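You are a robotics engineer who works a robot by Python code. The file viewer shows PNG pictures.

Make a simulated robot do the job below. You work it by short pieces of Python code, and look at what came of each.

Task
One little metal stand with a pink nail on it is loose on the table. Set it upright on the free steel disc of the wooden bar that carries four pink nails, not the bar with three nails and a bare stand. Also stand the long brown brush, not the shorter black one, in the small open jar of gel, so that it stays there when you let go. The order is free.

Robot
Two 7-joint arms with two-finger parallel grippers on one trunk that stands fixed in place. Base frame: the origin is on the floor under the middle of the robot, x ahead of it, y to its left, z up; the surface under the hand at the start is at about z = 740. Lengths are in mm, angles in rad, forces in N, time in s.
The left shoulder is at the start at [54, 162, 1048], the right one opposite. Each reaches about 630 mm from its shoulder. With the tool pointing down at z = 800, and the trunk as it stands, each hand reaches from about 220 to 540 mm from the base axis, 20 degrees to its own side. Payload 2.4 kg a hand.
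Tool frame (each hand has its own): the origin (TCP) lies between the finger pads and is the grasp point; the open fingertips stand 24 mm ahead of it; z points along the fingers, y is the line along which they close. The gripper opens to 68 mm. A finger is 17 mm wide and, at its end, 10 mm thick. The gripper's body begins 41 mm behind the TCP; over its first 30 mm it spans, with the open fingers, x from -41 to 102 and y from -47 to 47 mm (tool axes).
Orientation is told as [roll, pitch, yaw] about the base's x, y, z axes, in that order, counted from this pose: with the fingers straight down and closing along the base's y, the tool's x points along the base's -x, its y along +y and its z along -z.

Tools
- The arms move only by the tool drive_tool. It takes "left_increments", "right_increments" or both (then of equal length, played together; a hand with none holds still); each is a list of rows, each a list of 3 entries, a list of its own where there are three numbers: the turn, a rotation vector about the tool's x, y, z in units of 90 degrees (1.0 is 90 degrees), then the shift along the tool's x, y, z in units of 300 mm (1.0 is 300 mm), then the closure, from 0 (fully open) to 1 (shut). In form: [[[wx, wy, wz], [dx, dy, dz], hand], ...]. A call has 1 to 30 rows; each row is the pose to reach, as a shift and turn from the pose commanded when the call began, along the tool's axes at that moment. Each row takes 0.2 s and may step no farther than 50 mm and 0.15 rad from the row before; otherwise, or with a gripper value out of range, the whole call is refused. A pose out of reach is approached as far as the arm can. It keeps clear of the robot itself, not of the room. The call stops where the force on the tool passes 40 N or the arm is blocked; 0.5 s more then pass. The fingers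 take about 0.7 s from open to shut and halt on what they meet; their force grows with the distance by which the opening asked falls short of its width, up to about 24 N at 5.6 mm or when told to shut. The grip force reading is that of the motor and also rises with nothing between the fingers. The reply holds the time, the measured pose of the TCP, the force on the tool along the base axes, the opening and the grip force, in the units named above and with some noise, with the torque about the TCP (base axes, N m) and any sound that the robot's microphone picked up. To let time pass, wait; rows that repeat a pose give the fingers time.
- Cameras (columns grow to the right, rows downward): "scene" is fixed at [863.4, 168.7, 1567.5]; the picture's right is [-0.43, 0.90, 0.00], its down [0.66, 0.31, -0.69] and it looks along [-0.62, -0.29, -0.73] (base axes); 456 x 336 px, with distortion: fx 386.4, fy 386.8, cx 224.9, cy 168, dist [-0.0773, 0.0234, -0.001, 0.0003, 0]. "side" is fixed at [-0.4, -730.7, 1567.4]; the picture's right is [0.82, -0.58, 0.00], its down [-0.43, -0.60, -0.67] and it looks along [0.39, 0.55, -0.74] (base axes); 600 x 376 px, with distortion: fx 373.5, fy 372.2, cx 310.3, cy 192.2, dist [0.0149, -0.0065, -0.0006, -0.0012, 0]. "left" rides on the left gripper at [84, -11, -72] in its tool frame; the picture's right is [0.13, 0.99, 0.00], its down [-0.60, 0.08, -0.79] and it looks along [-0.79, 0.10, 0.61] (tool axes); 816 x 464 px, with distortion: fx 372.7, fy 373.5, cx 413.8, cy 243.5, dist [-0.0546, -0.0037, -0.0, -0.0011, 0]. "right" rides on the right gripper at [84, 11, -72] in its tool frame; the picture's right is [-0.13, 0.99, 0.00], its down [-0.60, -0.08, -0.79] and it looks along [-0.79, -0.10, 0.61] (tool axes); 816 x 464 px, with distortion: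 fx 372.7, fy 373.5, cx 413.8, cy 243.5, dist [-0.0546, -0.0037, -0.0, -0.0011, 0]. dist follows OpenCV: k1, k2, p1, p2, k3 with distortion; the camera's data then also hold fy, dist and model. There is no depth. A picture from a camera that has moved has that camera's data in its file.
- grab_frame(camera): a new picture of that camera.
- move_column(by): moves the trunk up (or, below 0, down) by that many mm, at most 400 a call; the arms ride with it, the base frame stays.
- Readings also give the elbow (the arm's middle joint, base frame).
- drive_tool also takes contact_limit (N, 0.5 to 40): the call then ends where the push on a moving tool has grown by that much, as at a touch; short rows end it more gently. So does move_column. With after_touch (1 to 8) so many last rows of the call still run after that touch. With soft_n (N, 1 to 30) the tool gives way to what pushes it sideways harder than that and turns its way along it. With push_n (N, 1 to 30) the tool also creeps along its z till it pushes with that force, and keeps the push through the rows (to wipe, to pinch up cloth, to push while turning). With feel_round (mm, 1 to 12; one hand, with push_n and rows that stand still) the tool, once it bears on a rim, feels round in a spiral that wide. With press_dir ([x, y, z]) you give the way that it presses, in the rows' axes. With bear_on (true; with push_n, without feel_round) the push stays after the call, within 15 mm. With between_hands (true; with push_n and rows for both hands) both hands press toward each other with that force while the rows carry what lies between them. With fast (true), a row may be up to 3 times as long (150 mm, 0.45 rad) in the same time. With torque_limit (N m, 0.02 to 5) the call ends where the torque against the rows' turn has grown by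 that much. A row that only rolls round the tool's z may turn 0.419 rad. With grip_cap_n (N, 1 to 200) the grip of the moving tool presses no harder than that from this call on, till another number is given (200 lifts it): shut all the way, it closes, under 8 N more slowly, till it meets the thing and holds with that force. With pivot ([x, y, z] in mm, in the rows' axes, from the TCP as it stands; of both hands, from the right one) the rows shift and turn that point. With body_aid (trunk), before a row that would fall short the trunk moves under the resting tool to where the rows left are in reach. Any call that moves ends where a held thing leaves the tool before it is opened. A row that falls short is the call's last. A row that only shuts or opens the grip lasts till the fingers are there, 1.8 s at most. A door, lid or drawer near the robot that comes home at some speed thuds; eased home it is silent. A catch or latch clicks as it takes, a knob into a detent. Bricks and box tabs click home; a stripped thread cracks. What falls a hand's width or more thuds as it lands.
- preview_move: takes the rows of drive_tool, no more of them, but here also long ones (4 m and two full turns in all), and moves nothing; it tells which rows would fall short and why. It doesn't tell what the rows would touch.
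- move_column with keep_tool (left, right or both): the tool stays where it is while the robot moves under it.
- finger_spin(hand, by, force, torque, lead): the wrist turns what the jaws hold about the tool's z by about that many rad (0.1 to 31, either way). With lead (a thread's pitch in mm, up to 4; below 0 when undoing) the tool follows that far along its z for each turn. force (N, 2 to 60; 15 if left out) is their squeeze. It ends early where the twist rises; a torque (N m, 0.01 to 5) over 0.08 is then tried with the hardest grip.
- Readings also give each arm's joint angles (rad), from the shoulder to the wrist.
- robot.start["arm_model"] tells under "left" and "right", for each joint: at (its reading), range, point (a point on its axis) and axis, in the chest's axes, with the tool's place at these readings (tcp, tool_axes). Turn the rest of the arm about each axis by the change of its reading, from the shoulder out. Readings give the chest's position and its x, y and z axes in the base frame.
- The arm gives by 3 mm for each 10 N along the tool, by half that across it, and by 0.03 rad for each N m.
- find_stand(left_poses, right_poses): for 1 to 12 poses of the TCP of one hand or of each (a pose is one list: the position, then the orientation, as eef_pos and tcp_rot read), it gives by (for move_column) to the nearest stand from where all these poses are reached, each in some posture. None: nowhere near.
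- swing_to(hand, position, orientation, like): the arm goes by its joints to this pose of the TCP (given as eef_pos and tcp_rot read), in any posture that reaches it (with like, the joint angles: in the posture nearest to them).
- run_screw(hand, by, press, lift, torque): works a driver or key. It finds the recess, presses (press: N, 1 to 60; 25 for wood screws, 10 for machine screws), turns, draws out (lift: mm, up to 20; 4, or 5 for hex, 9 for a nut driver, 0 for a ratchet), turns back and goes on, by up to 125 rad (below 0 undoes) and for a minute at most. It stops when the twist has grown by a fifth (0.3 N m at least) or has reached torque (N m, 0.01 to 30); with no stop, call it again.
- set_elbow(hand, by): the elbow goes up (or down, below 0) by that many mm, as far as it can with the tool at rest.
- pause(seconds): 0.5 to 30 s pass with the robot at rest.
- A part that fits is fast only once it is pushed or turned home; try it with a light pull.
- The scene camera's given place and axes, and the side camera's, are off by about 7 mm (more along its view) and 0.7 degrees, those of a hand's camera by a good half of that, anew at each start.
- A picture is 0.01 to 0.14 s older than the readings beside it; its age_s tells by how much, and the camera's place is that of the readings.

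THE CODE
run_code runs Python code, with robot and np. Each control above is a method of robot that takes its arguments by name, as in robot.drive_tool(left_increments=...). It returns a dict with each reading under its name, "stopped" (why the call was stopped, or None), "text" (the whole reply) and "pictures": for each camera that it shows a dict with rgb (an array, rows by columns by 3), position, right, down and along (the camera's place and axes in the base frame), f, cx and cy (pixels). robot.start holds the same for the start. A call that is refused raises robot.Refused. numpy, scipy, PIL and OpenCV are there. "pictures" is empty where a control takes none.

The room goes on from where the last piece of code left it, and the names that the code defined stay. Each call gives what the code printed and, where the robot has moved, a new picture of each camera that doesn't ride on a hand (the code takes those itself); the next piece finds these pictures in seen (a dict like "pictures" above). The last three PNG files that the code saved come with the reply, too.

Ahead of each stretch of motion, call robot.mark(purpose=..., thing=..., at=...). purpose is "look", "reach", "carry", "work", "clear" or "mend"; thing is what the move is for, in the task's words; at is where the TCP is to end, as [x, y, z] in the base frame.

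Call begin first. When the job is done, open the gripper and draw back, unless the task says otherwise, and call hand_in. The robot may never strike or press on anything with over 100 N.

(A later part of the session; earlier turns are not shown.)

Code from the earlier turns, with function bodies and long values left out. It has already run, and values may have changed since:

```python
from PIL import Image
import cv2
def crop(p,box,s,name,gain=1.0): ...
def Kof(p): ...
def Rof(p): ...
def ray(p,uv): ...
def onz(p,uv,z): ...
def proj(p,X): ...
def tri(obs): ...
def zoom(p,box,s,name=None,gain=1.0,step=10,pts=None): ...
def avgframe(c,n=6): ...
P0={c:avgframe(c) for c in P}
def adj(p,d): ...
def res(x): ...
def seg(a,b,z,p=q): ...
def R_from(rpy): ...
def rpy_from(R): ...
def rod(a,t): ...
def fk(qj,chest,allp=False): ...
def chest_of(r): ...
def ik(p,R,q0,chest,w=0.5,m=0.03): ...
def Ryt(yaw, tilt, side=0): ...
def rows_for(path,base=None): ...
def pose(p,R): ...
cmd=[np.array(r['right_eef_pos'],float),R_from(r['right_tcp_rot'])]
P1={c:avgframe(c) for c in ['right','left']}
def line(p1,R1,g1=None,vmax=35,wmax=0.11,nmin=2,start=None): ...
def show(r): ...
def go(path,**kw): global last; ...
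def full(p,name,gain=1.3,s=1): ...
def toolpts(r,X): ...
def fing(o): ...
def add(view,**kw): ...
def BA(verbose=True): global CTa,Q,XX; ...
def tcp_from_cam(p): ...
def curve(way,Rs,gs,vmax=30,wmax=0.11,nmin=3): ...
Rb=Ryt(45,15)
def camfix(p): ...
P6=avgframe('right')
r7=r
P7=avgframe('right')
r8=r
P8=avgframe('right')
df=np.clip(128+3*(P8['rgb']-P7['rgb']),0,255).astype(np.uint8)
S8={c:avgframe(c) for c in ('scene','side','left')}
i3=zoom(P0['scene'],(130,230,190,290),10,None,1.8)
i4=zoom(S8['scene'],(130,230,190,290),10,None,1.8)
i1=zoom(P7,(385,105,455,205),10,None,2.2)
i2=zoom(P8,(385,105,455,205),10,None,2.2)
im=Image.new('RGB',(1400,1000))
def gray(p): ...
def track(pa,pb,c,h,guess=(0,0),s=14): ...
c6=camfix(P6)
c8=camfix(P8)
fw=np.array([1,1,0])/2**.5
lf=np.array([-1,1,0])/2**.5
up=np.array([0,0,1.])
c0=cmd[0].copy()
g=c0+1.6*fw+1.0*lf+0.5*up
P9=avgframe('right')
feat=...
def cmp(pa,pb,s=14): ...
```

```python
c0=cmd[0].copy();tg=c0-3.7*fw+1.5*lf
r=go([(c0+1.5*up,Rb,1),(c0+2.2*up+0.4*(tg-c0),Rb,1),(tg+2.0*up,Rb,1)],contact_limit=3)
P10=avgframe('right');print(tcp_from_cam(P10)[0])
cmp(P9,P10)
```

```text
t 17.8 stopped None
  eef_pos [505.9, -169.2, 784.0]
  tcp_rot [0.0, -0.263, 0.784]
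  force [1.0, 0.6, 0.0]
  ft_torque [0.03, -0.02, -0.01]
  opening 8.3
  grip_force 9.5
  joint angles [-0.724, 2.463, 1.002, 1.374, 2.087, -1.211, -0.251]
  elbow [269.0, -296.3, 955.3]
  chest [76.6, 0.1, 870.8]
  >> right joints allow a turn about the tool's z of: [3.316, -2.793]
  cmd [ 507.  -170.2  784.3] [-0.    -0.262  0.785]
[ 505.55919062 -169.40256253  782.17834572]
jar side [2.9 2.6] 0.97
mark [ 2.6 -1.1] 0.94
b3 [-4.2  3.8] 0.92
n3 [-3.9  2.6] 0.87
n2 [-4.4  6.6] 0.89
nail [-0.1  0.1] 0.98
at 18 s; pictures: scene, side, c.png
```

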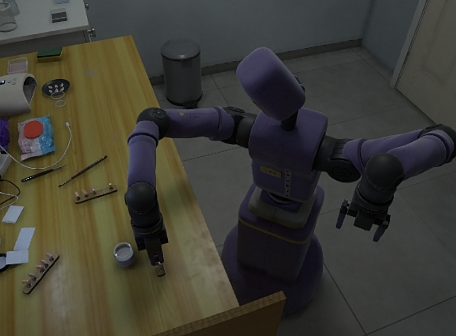

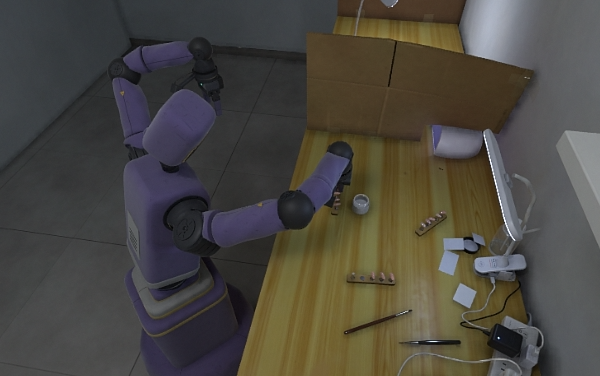

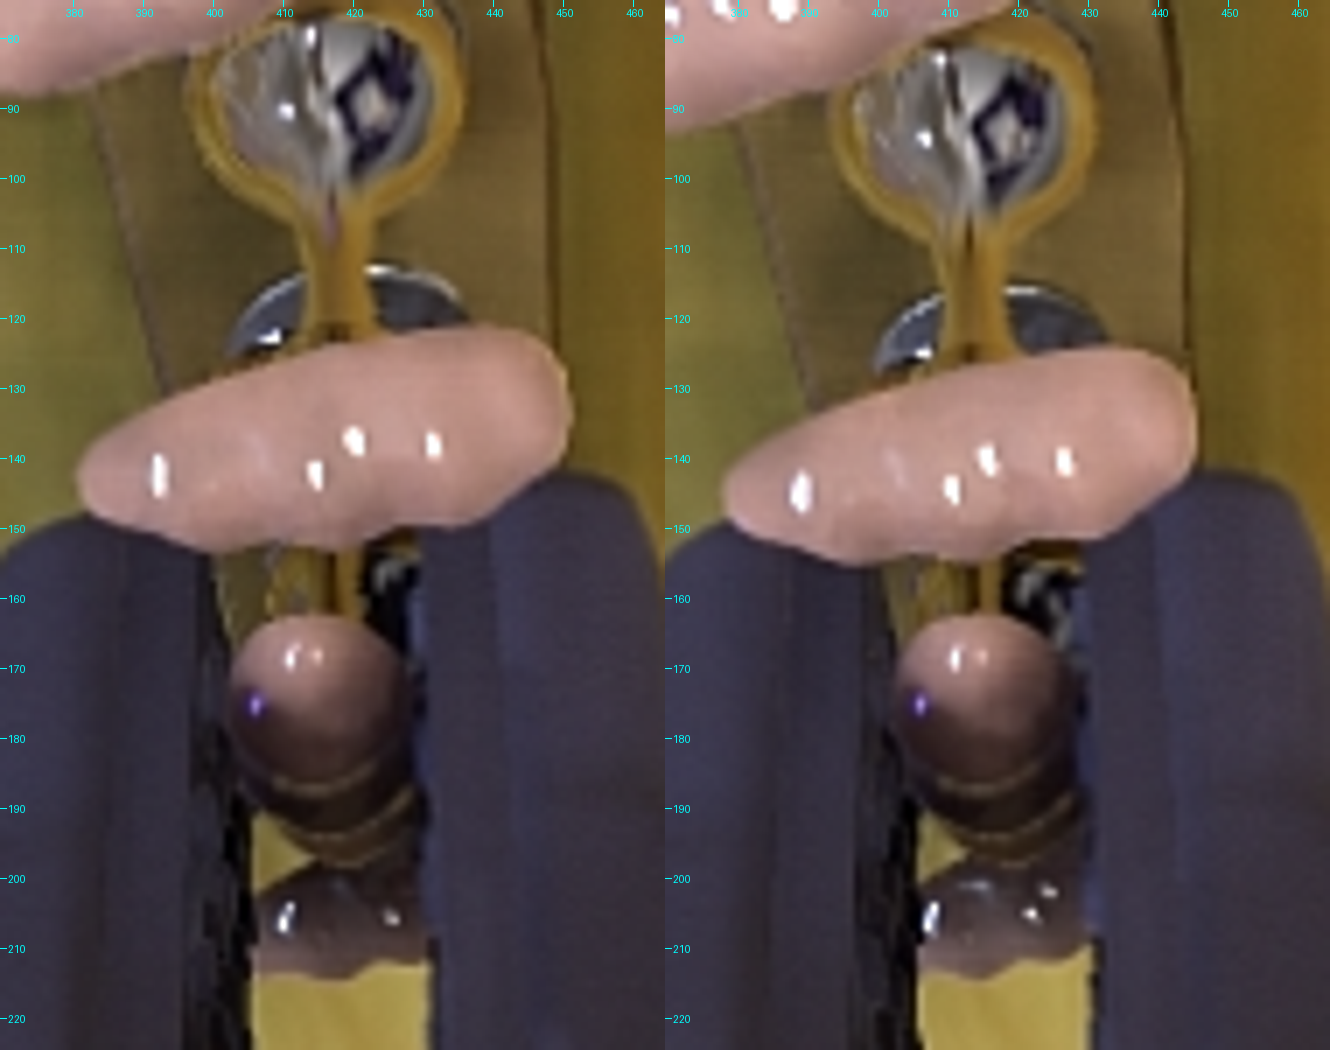

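```python
im=Image.new('RGB',(1650,1100))
for i,p in enumerate((P8,P9,P10)): im.paste(zoom(p,(392,105,442,205),11,None,2.8),(550*i,0))
im.save('a.png')
S10=avgframe('scene');S10b=avgframe('side')
im=Image.new('RGB',(1200,600));im.paste(zoom(S10,(135,240,175,280),15,None,2.2),(0,0));im.paste(zoom(S10b,(318,175,358,215),15,None,1.8),(600,0));im.save('b.png')
```

```text
at 18 s; pictures: a.png, b.png
```

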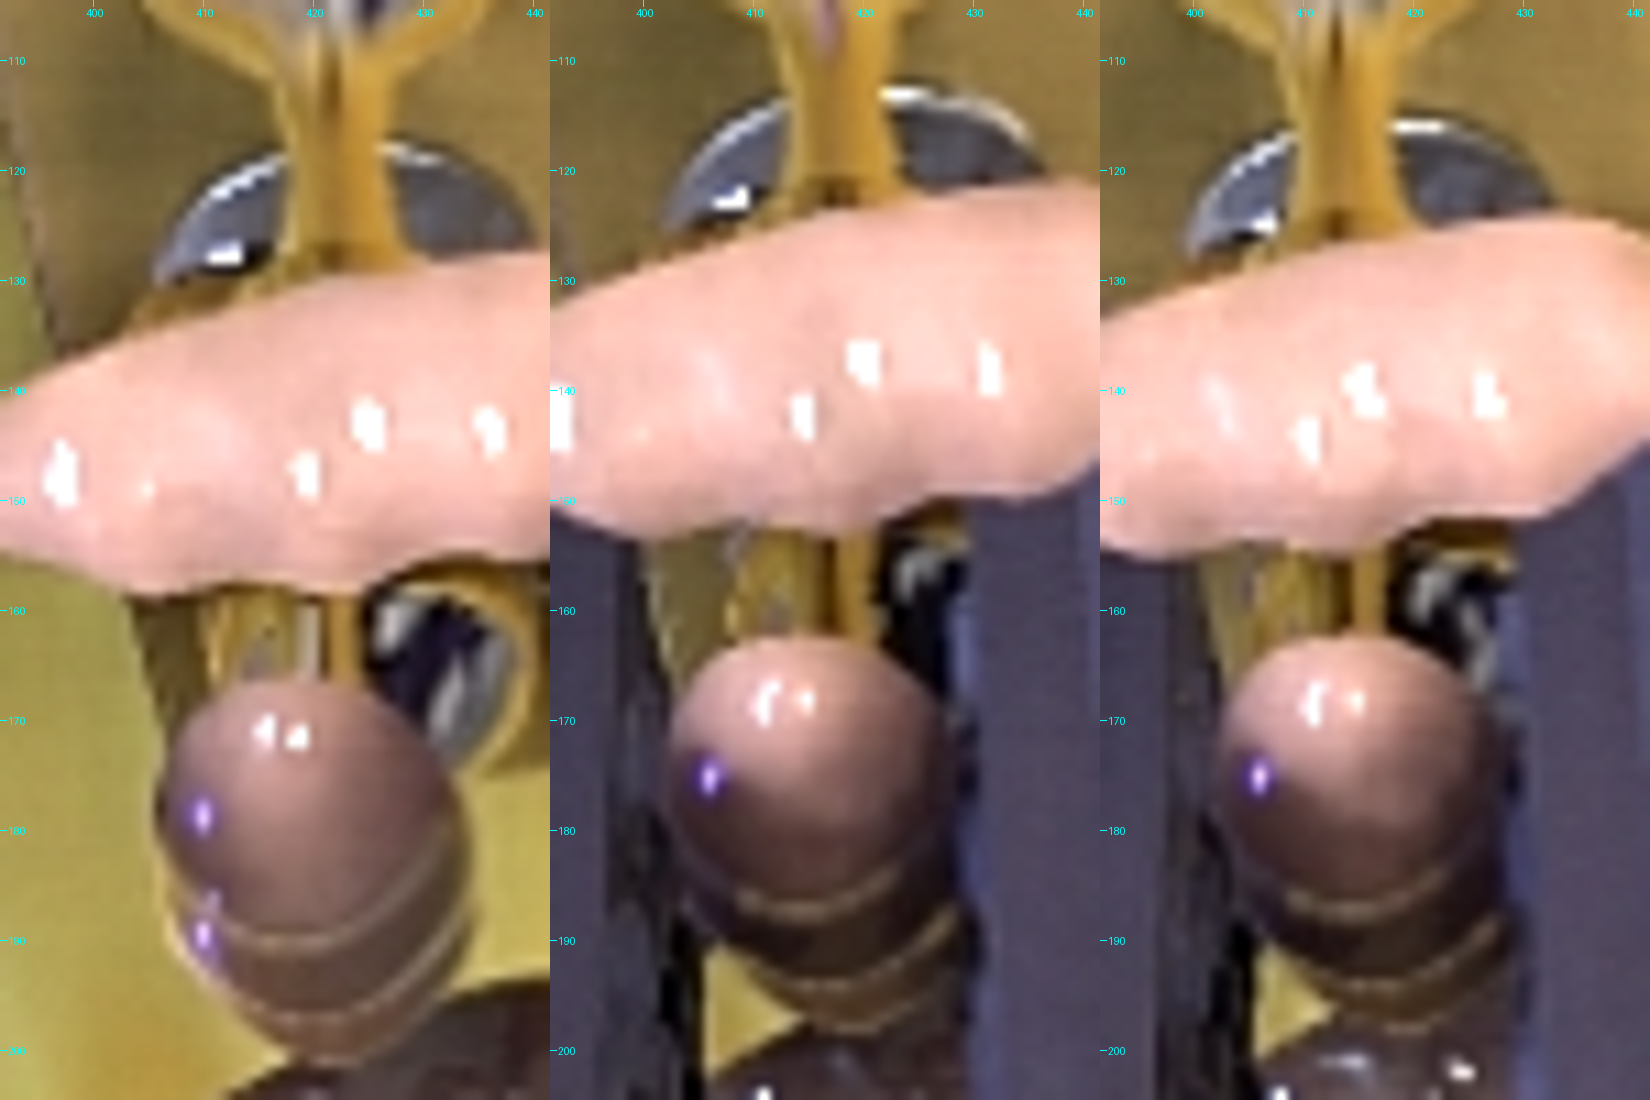

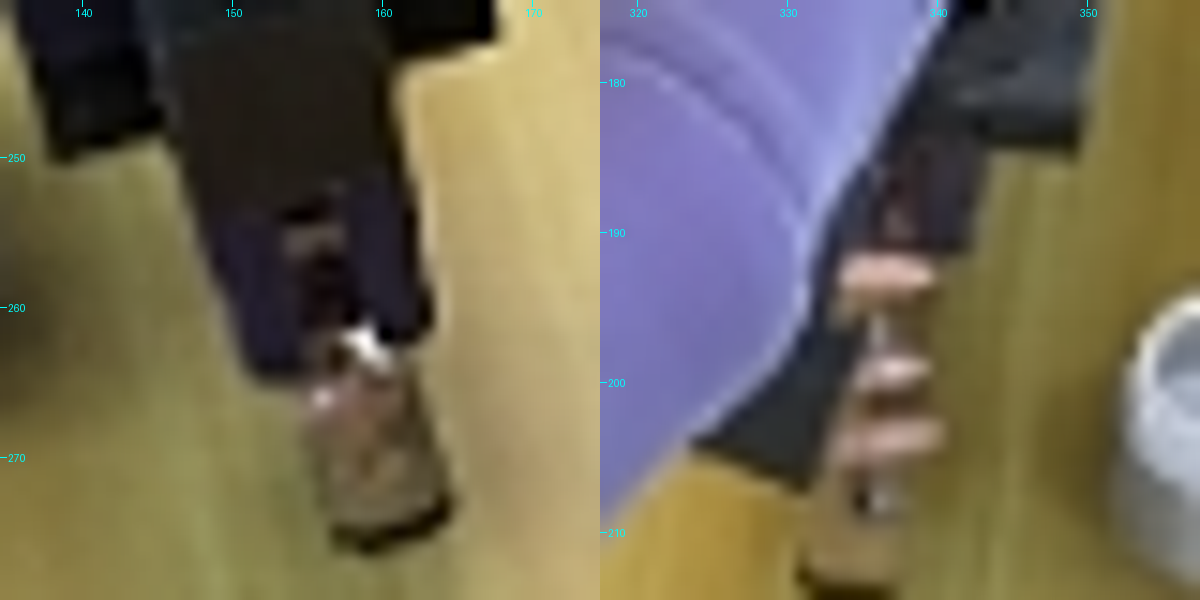

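```python
c0=cmd[0].copy();tg=c0-0.9*fw+1.2*lf
robot.mark(purpose='mend',thing='metal stand with a pink nail, to the middle of the steel disc',at=[float(v) for v in tg-1.8*up])
r=go([(tg,Rb,1),(tg-0.8*up,Rb,1),(tg-1.8*up,Rb,1)],contact_limit=3)
P11=avgframe('right');print(tcp_from_cam(P11)[0])
cmp(P10,P11)
im=Image.new('RGB',(1650,1100))
for i,p in enumerate((P7,P10,P11)): im.paste(zoom(p,(392,105,442,205),11,None,2.8),(550*i,0))
im.save('c.png')
```

```text
t 19.1 stopped None
  eef_pos [503.5, -170.0, 783.3]
  tcp_rot [0.002, -0.264, 0.784]
  force [-0.5, 0.9, 0.4]
  ft_torque [0.01, 0.01, 0.0]
  opening 8.3
  grip_force 9.0
  joint angles [-0.723, 2.454, 0.998, 1.388, 2.082, -1.204, -0.246]
  elbow [266.6, -294.7, 956.5]
  chest [76.6, 0.2, 870.8]
  >> right joints allow a turn about the tool's z of: [3.316, -2.793]
  cmd [ 505.5 -170.   782.5] [-0.    -0.262  0.785]
[ 504.70334885 -170.08228039  780.8816271 ]
jar side [-0.8 10.4] 0.99
mark [0.2 2.9] 0.91
b3 [0.8 9.2] 0.92
n3 [0.9 9.4] 0.97
n2 [ 0.1 13. ] 0.92
nail [-0.1  0.1] 0.99
at 19 s; pictures: scene, side, c.png
```

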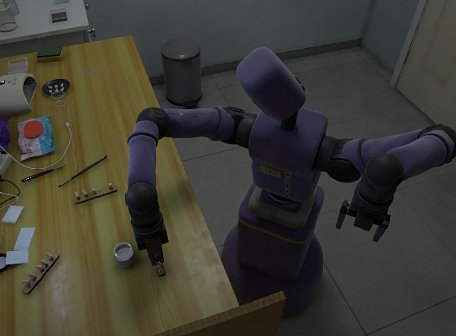

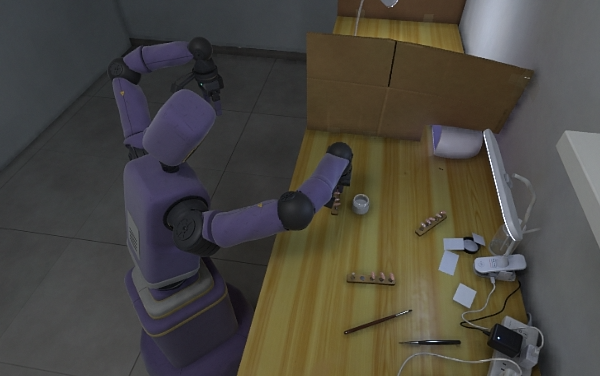

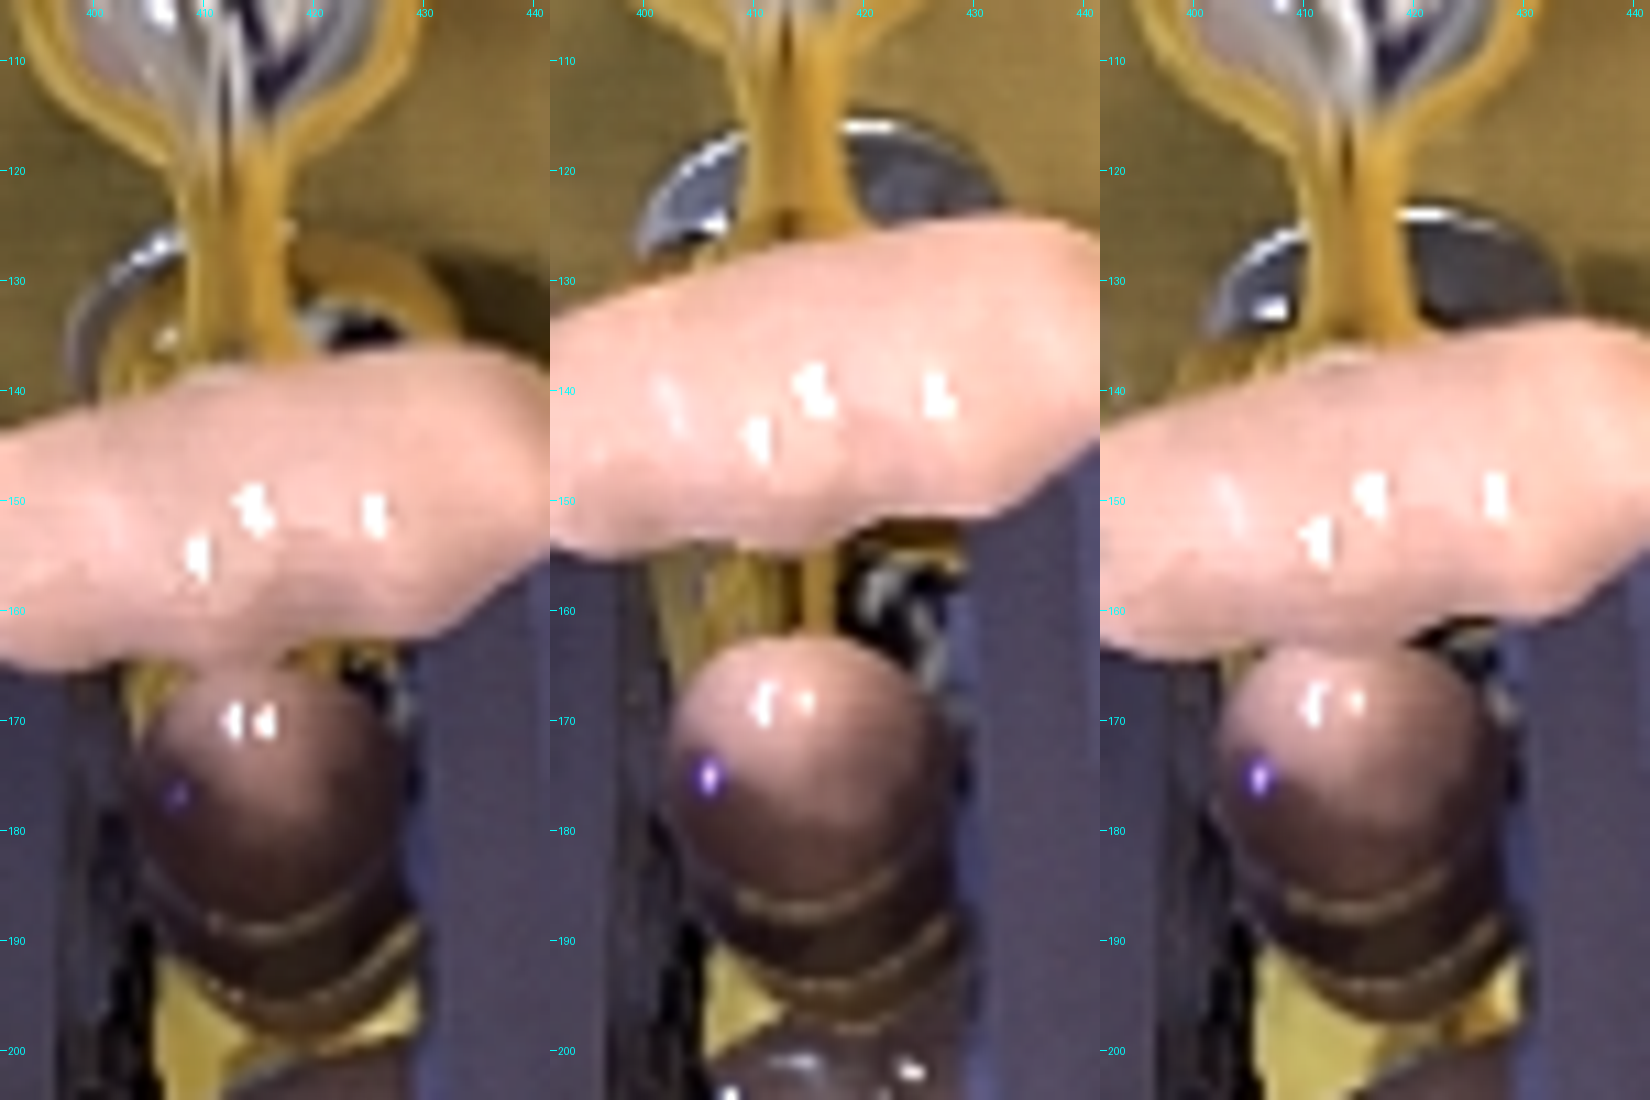

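```python
r=robot.pause(seconds=1.5);print(r['right_mean force'] if 'right_mean force' in r else r['text'],r['left_force'],r['right_force']);show(r)
P12=avgframe('right',10)
cmp(P11,P12)
im=Image.new('RGB',(1500,1150))
im.paste(zoom(P8,(345,0,495,230),5,None,2.0),(0,0));im.paste(zoom(P12,(345,0,495,230),5,None,2.0),(750,0));im.save('a.png')
S={c:avgframe(c,10) for c in ('scene','side','left')}
im=Image.new('RGB',(1800,600));im.paste(zoom(S['scene'],(135,240,175,280),15,None,2.2),(0,0));im.paste(zoom(S['side'],(318,175,358,215),15,None,1.8),(600,0));im.paste(zoom(S['left'],(0,170,60,230),10,None,1.6),(1200,0));im.save('b.png')
```

```text
[0.22, -0.04, -0.02] [-1.1, 0.3, -0.6] [0.8, -0.8, 0.9]
t 20.6 stopped None
  eef_pos [503.6, -170.0, 783.3]
  tcp_rot [0.002, -0.264, 0.784]
  force [0.8, -0.8, 0.9]
  ft_torque [0.03, 0.0, -0.04]
  opening 8.3
  grip_force 9.2
  joint angles [-0.723, 2.454, 0.998, 1.388, 2.084, -1.204, -0.246]
  elbow [266.6, -294.7, 956.5]
  chest [76.7, 0.2, 870.8]
jar side [-0.1 -0.2] 1.0
mark [0.1 0.1] 1.0
b3 [ 0.1 -0.2] 0.93
n3 [ 0.1 -0.2] 0.99
n2 [ 0.2 -0.2] 0.99
nail [0.1 0.1] 1.0
at 21 s; pictures: scene, side, c.png, a.png, b.png
```

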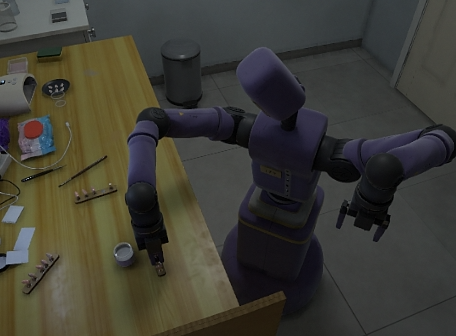

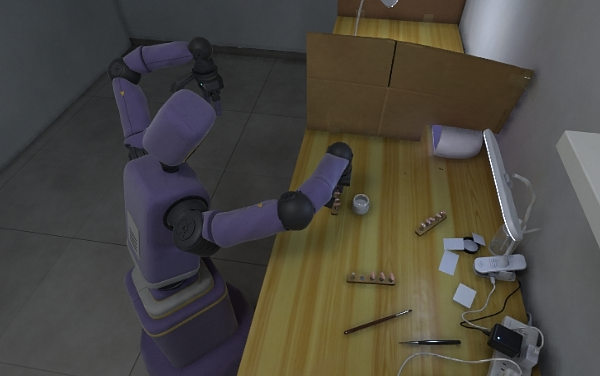

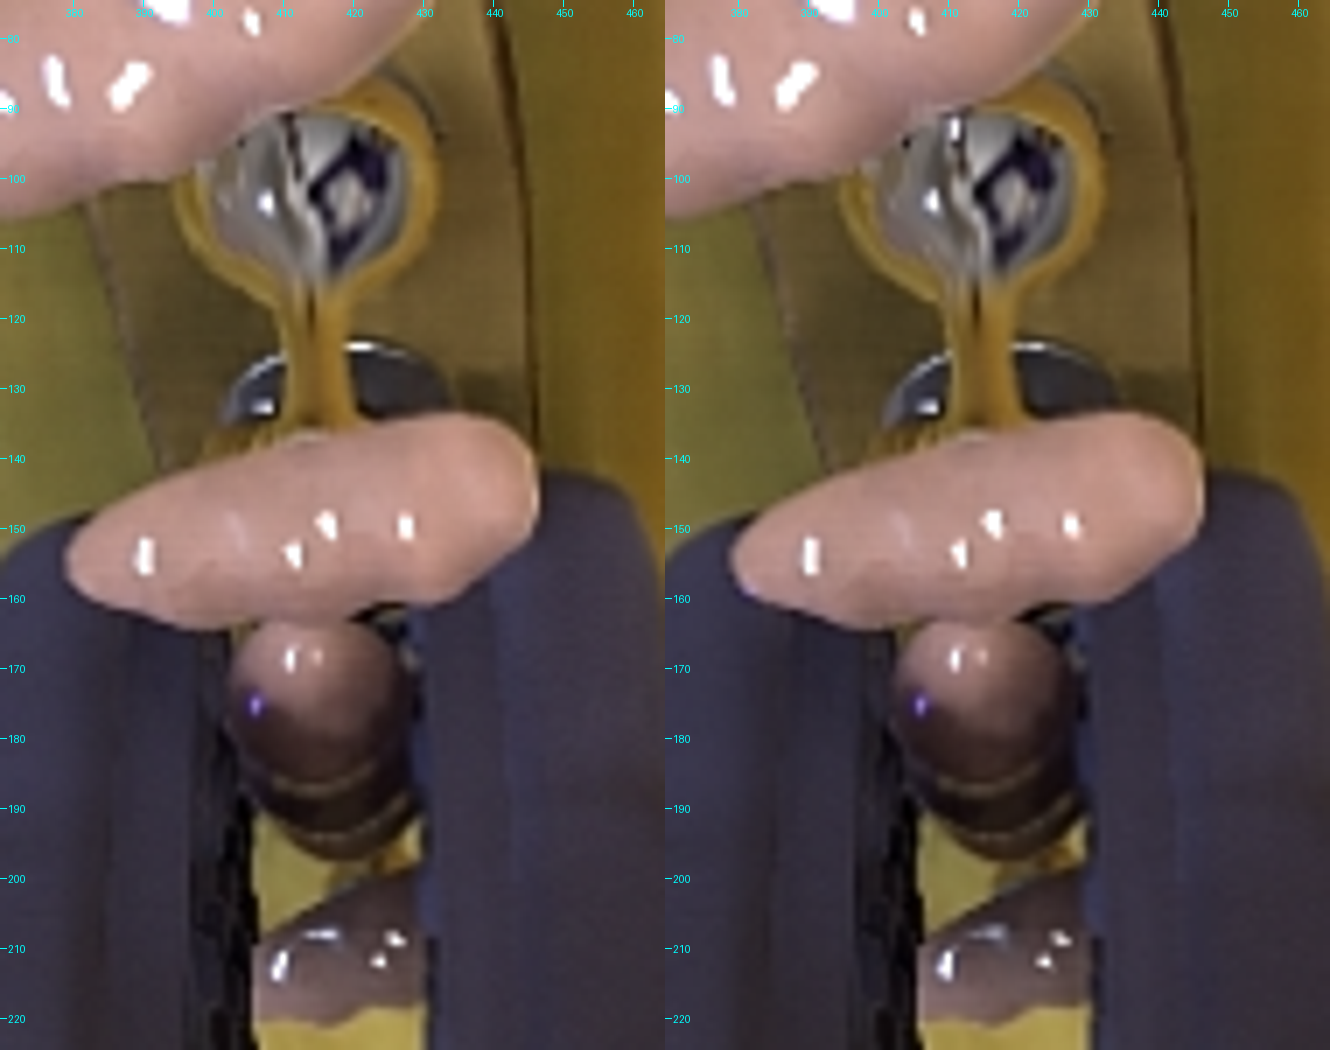

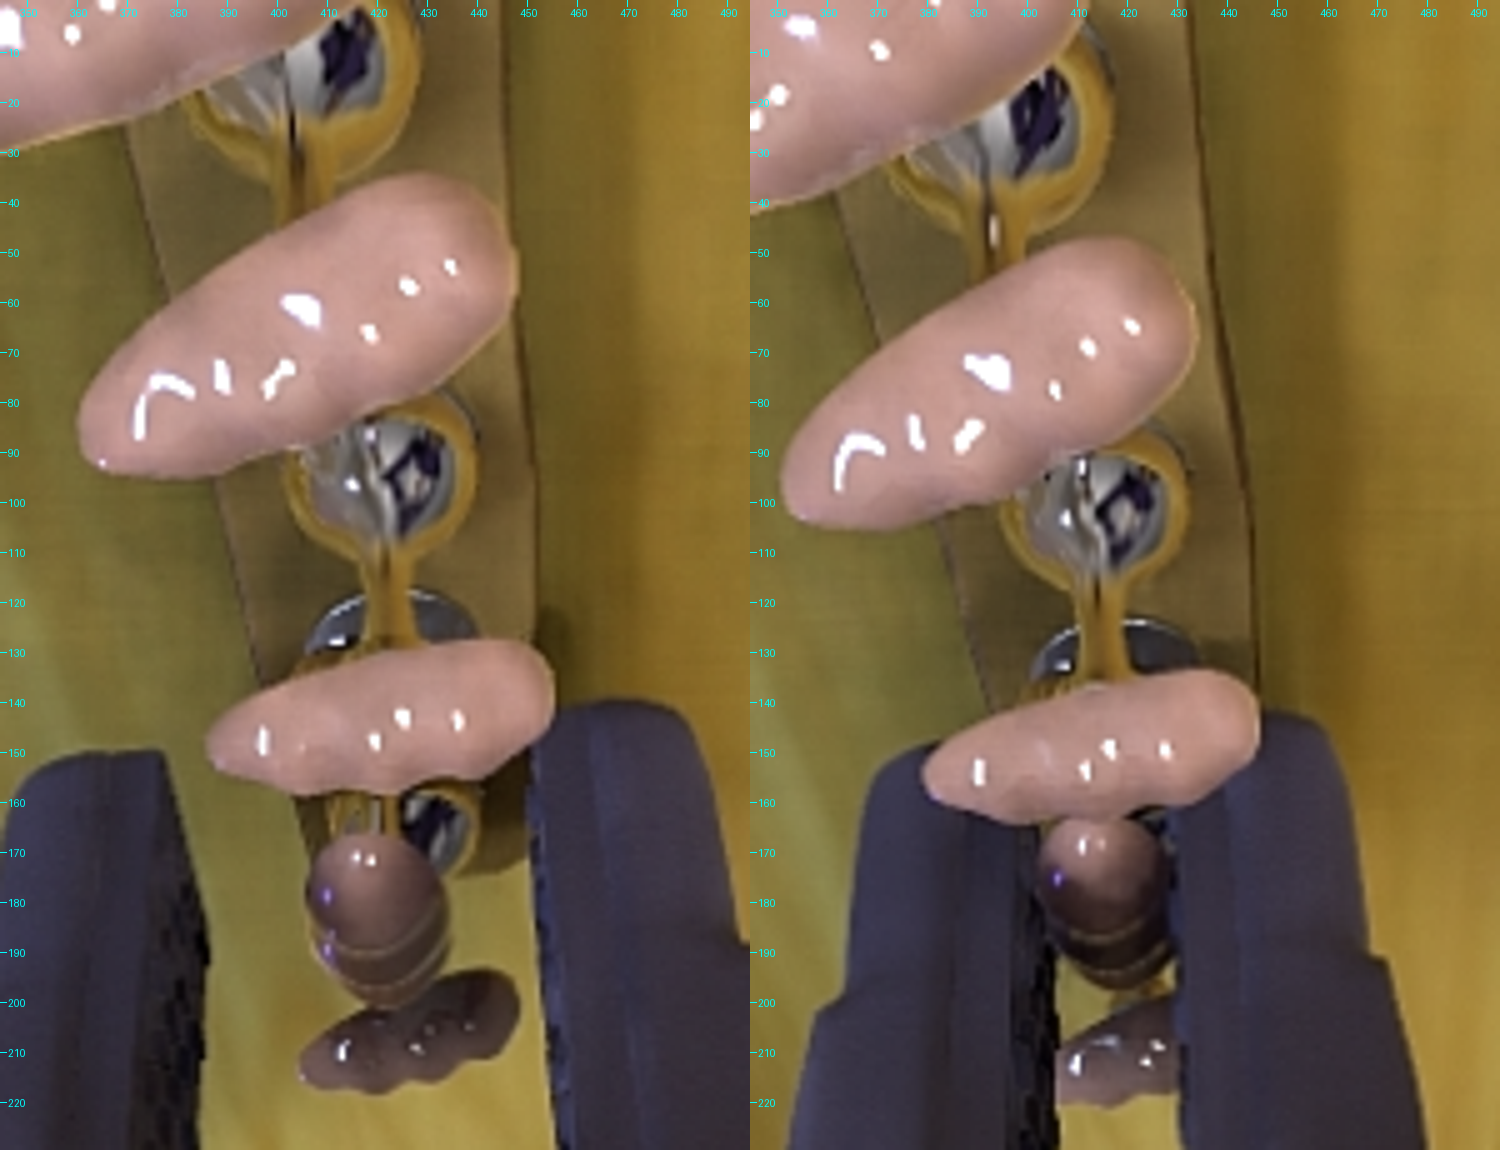

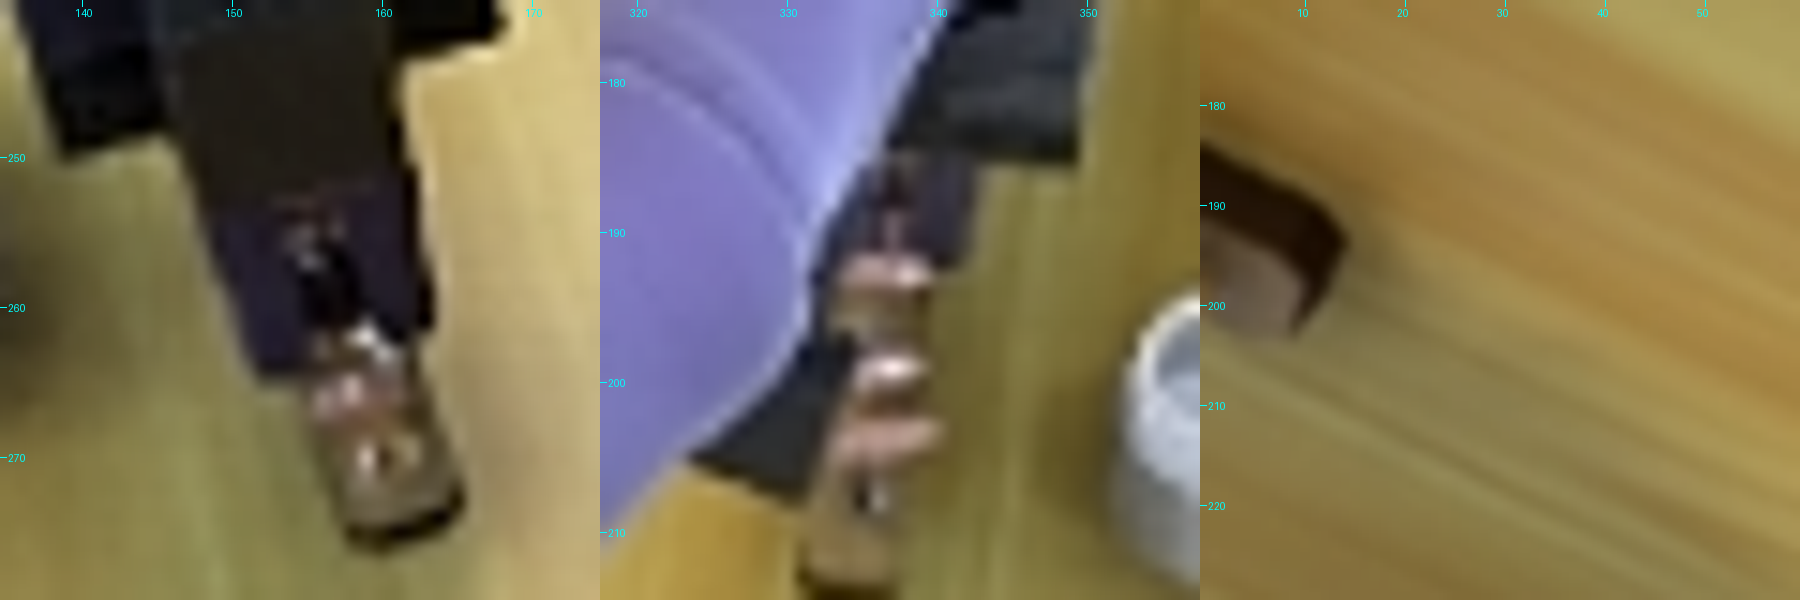

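```python
c0=cmd[0].copy();tg=c0+4.6*fw
robot.mark(purpose='mend',thing='pink nail, back on its metal stand',at=[float(v) for v in tg])
r=go([(c0+1.0*up+0.8*fw,Rb,1),(c0+1.2*up+3*fw,Rb,1),(tg+0.8*up,Rb,1)],contact_limit=3)
P13=avgframe('right');print(tcp_from_cam(P13)[0])
cmp(P12,P13,s=22)
im=Image.new('RGB',(1650,1100))
for i,p in enumerate((P8,P9,P13)): im.paste(zoom(p,(392,105,442,205),11,None,2.8),(550*i,0))
im.save('c.png')
```

```text
t 21.5 stopped None
  eef_pos [507.1, -166.9, 783.9]
  tcp_rot [0.002, -0.264, 0.784]
  force [-1.7, -0.1, -0.1]
  ft_torque [-0.03, -0.01, -0.02]
  opening 8.3
  grip_force 9.6
  joint angles [-0.73, 2.475, 1.004, 1.358, 2.091, -1.211, -0.253]
  elbow [269.6, -292.6, 957.5]
  chest [76.7, 0.2, 870.8]
  >> right joints allow a turn about the tool's z of: [3.316, -2.793]
  cmd [ 508.7 -166.7  783.3] [-0.    -0.262  0.785]
[ 508.22814938 -167.00588692  781.85928521]
jar side [ -8.6 -15.6] 0.97
mark [-3.6 -2.9] 0.91
b3 [ -0.9 -15.6] 0.78
n3 [ -1.1 -14.8] 0.91
n2 [ -2.4 -22.4] 0.86
nail [ 0.1 -0.1] 0.98
at 22 s; pictures: scene, side, c.png
```

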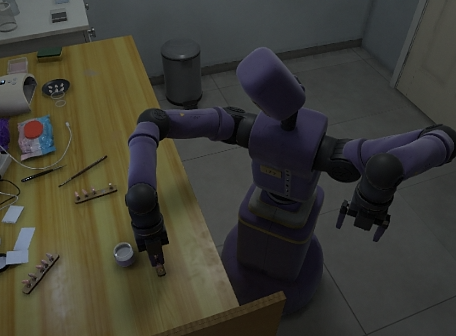

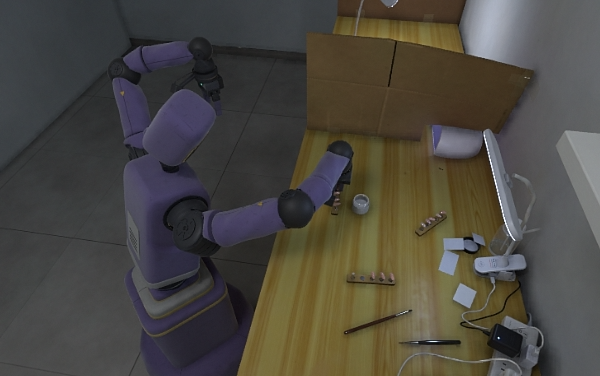

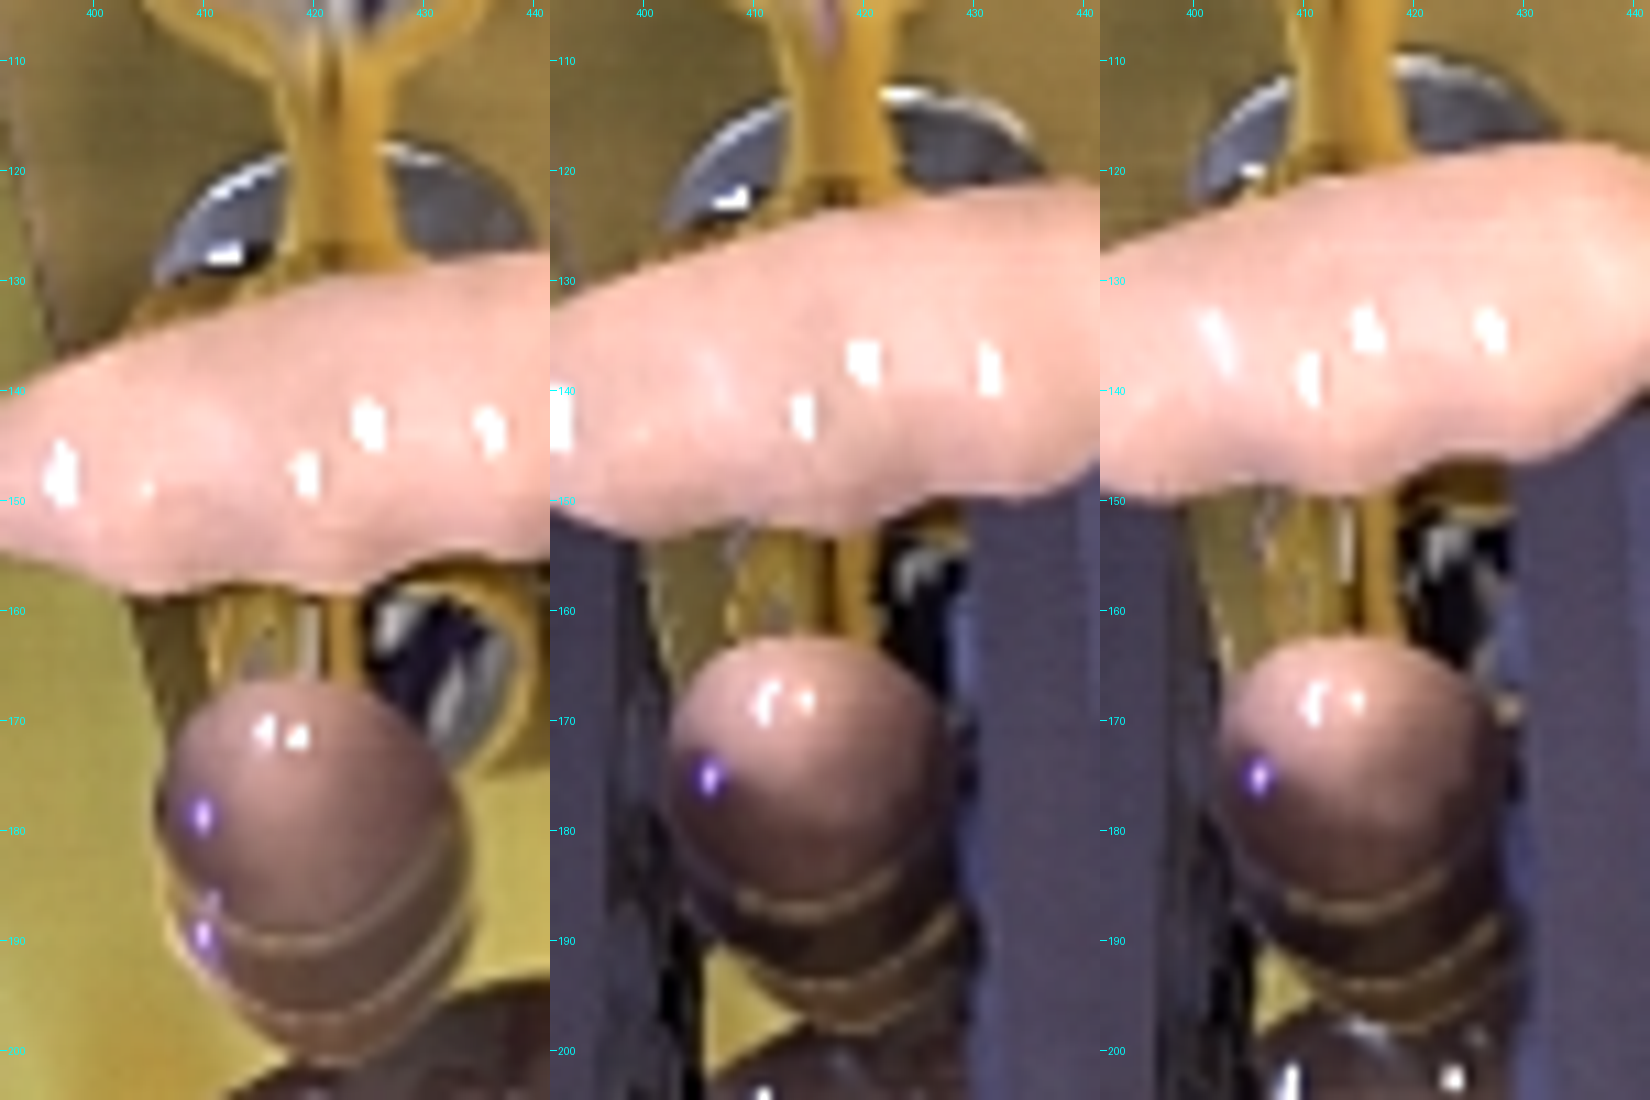

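```python
c0=cmd[0].copy()-0.3*lf
robot.mark(purpose='mend',thing='pink nail, pressed home on its metal stand',at=[float(v) for v in c0-2.5*up])
r=go([(c0-dz*up,Rb,1) for dz in (0.7,1.3,1.8,2.2,2.6,2.6,2.6,2.6)],contact_limit=2.5)
print(r.get('right_mean force'))
P14=avgframe('right');print(tcp_from_cam(P14)[0])
cmp(P13,P14,s=22)
im=Image.new('RGB',(1650,1100))
for i,p in enumerate((P8,P13,P14)): im.paste(zoom(p,(392,105,442,205),11,None,2.8),(550*i,0))
im.save('c.png')
```

```text
t 24.4 stopped stopped in row 8 (right hand): the force on the tool changed by as much as was asked; the commanded pose now lies on the row's line, as far along as the tool got
  eef_pos [508.0, -168.4, 782.2]
  tcp_rot [0.002, -0.264, 0.784]
  force [-0.2, 0.2, 0.9]
  ft_torque [0.03, 0.0, -0.02]
  opening 8.3
  grip_force 9.4
  joint angles [-0.735, 2.473, 1.002, 1.363, 2.089, -1.203, -0.251]
  elbow [268.2, -294.9, 957.6]
  chest [76.5, 0.3, 870.8]
  >> right joints allow a turn about the tool's z of: [3.316, -2.793]
  >> stopped in row 8 (right hand): the force on the tool changed by as much as was asked; the commanded pose now lies on the row's line, as far along as the tool got
  cmd [ 508.  -168.4  782.2] [ 0.002 -0.264  0.784]
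[-0.22, -0.15, 1.76]
[ 507.67223936 -167.17300403  779.34298201]
jar side [-1.4  8.8] 0.97
mark [-0.4  2.6] 0.88
b3 [0.9 8.6] 0.89
n3 [0.9 8.9] 0.98
n2 [ 0.9 11.4] 0.95
nail [0.1 0.1] 0.99
at 24 s; pictures: scene, side, c.png
```

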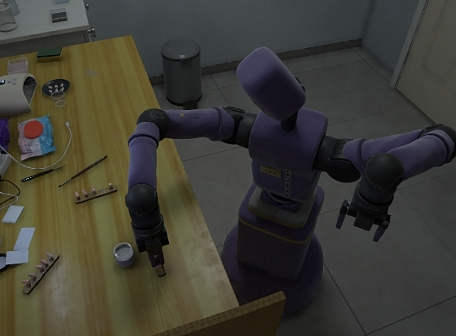

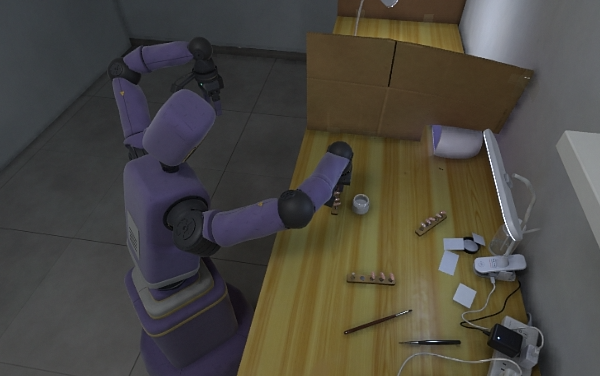

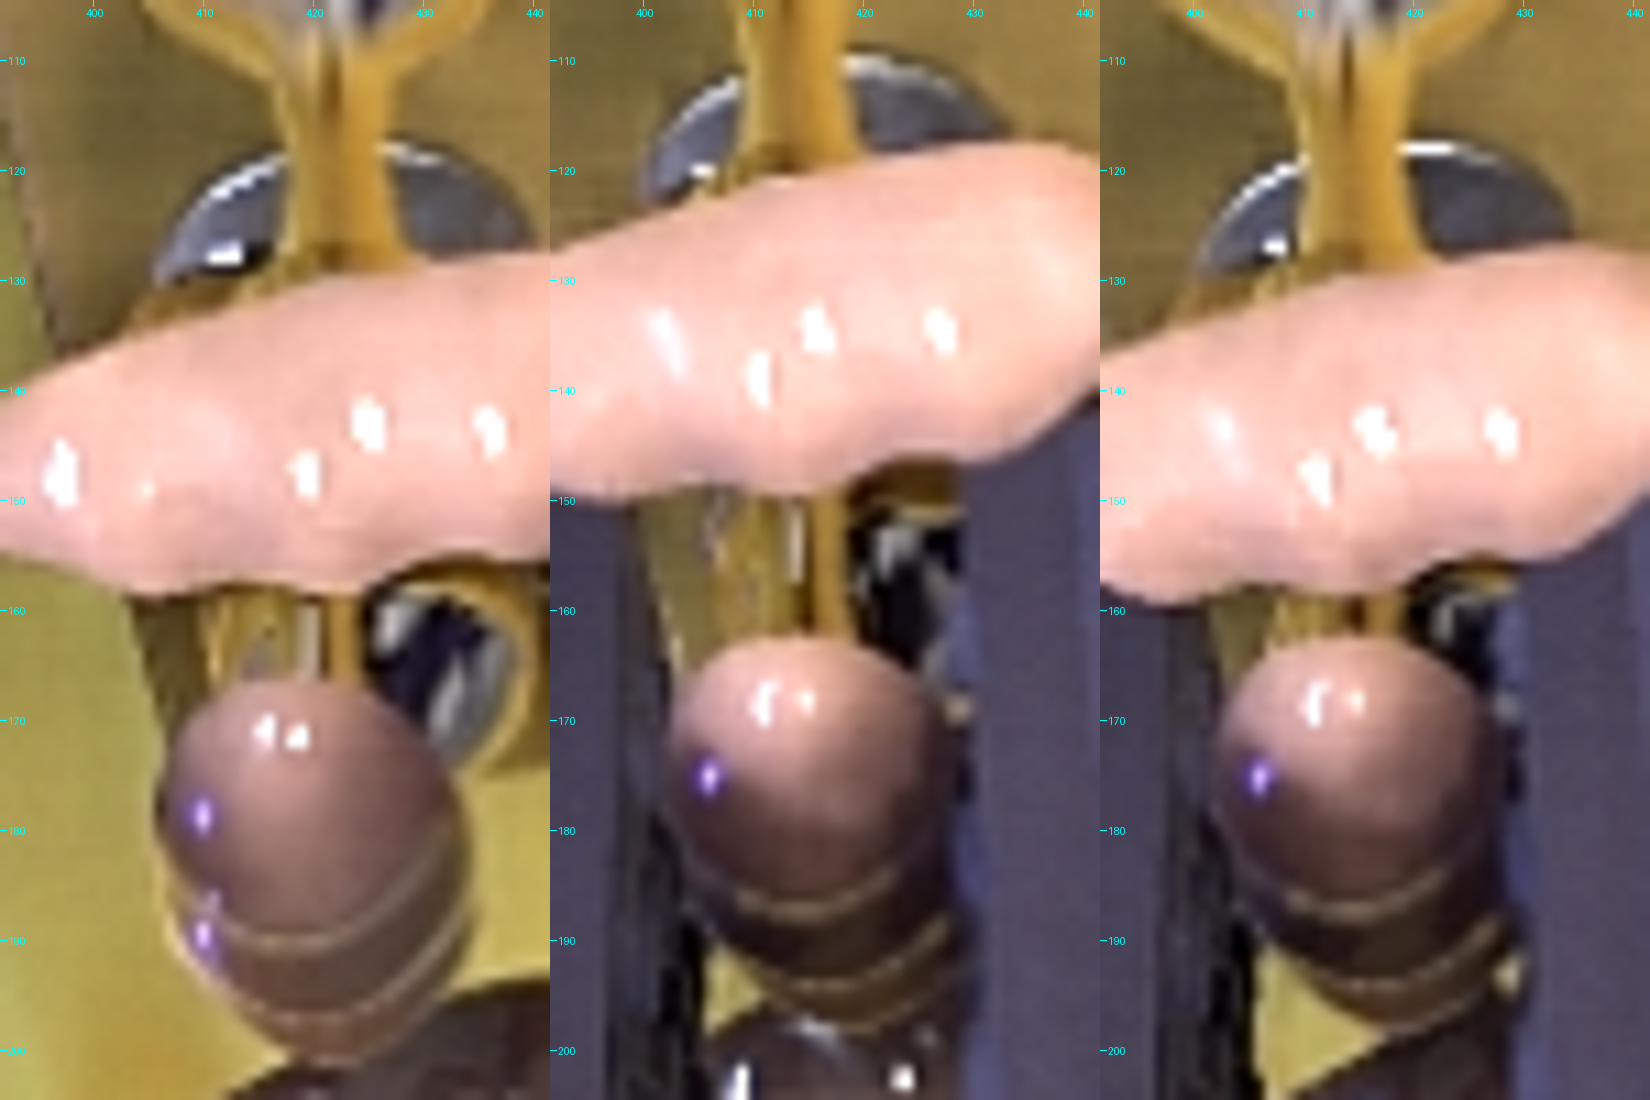

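```python
cmd[0]=c0-2.4*up;cmd[1]=Rb
c0=cmd[0].copy()
robot.mark(purpose='mend',thing='pink nail on its metal stand, light pull to check that it holds',at=[float(v) for v in c0+3.5*up])
r=go([(c0+dz*up,Rb,1) for dz in (0.8,1.5,2.2,2.9,3.5,3.5,3.5,3.5)])
print(r.get('right_mean force'))
P15=avgframe('right');print(tcp_from_cam(P15)[0])
cmp(P14,P15,s=22)
im=Image.new('RGB',(1650,1100))
for i,p in enumerate((P13,P14,P15)): im.paste(zoom(p,(392,100,442,200),11,None,2.8),(550*i,0))
im.save('c.png')
```

```text
t 26.0 stopped None
  eef_pos [508.1, -166.8, 784.3]
  tcp_rot [0.002, -0.264, 0.784]
  force [-0.1, 0.5, 0.2]
  ft_torque [-0.03, -0.05, 0.03]
  opening 8.3
  grip_force 9.2
  joint angles [-0.728, 2.473, 1.004, 1.361, 2.091, -1.211, -0.251]
  elbow [271.4, -294.7, 959.0]
  chest [76.7, 0.2, 870.8]
  >> right joints allow a turn about the tool's z of: [3.316, -2.793]
  cmd [ 509.  -166.9  784.4] [-0.    -0.262  0.785]
[-0.24, 0.17, -0.06]
[ 507.67891778 -166.70408235  781.84467387]
jar side [ 1.9 -8.6] 0.97
mark [ 0.8 -2.8] 0.94
b3 [-0.4 -7. ] 0.89
n3 [-0.1 -7.6] 0.96
n2 [-0.1 -9. ] 0.96
nail [-0.1 -0.1] 1.0
at 26 s; pictures: scene, side, c.png
```

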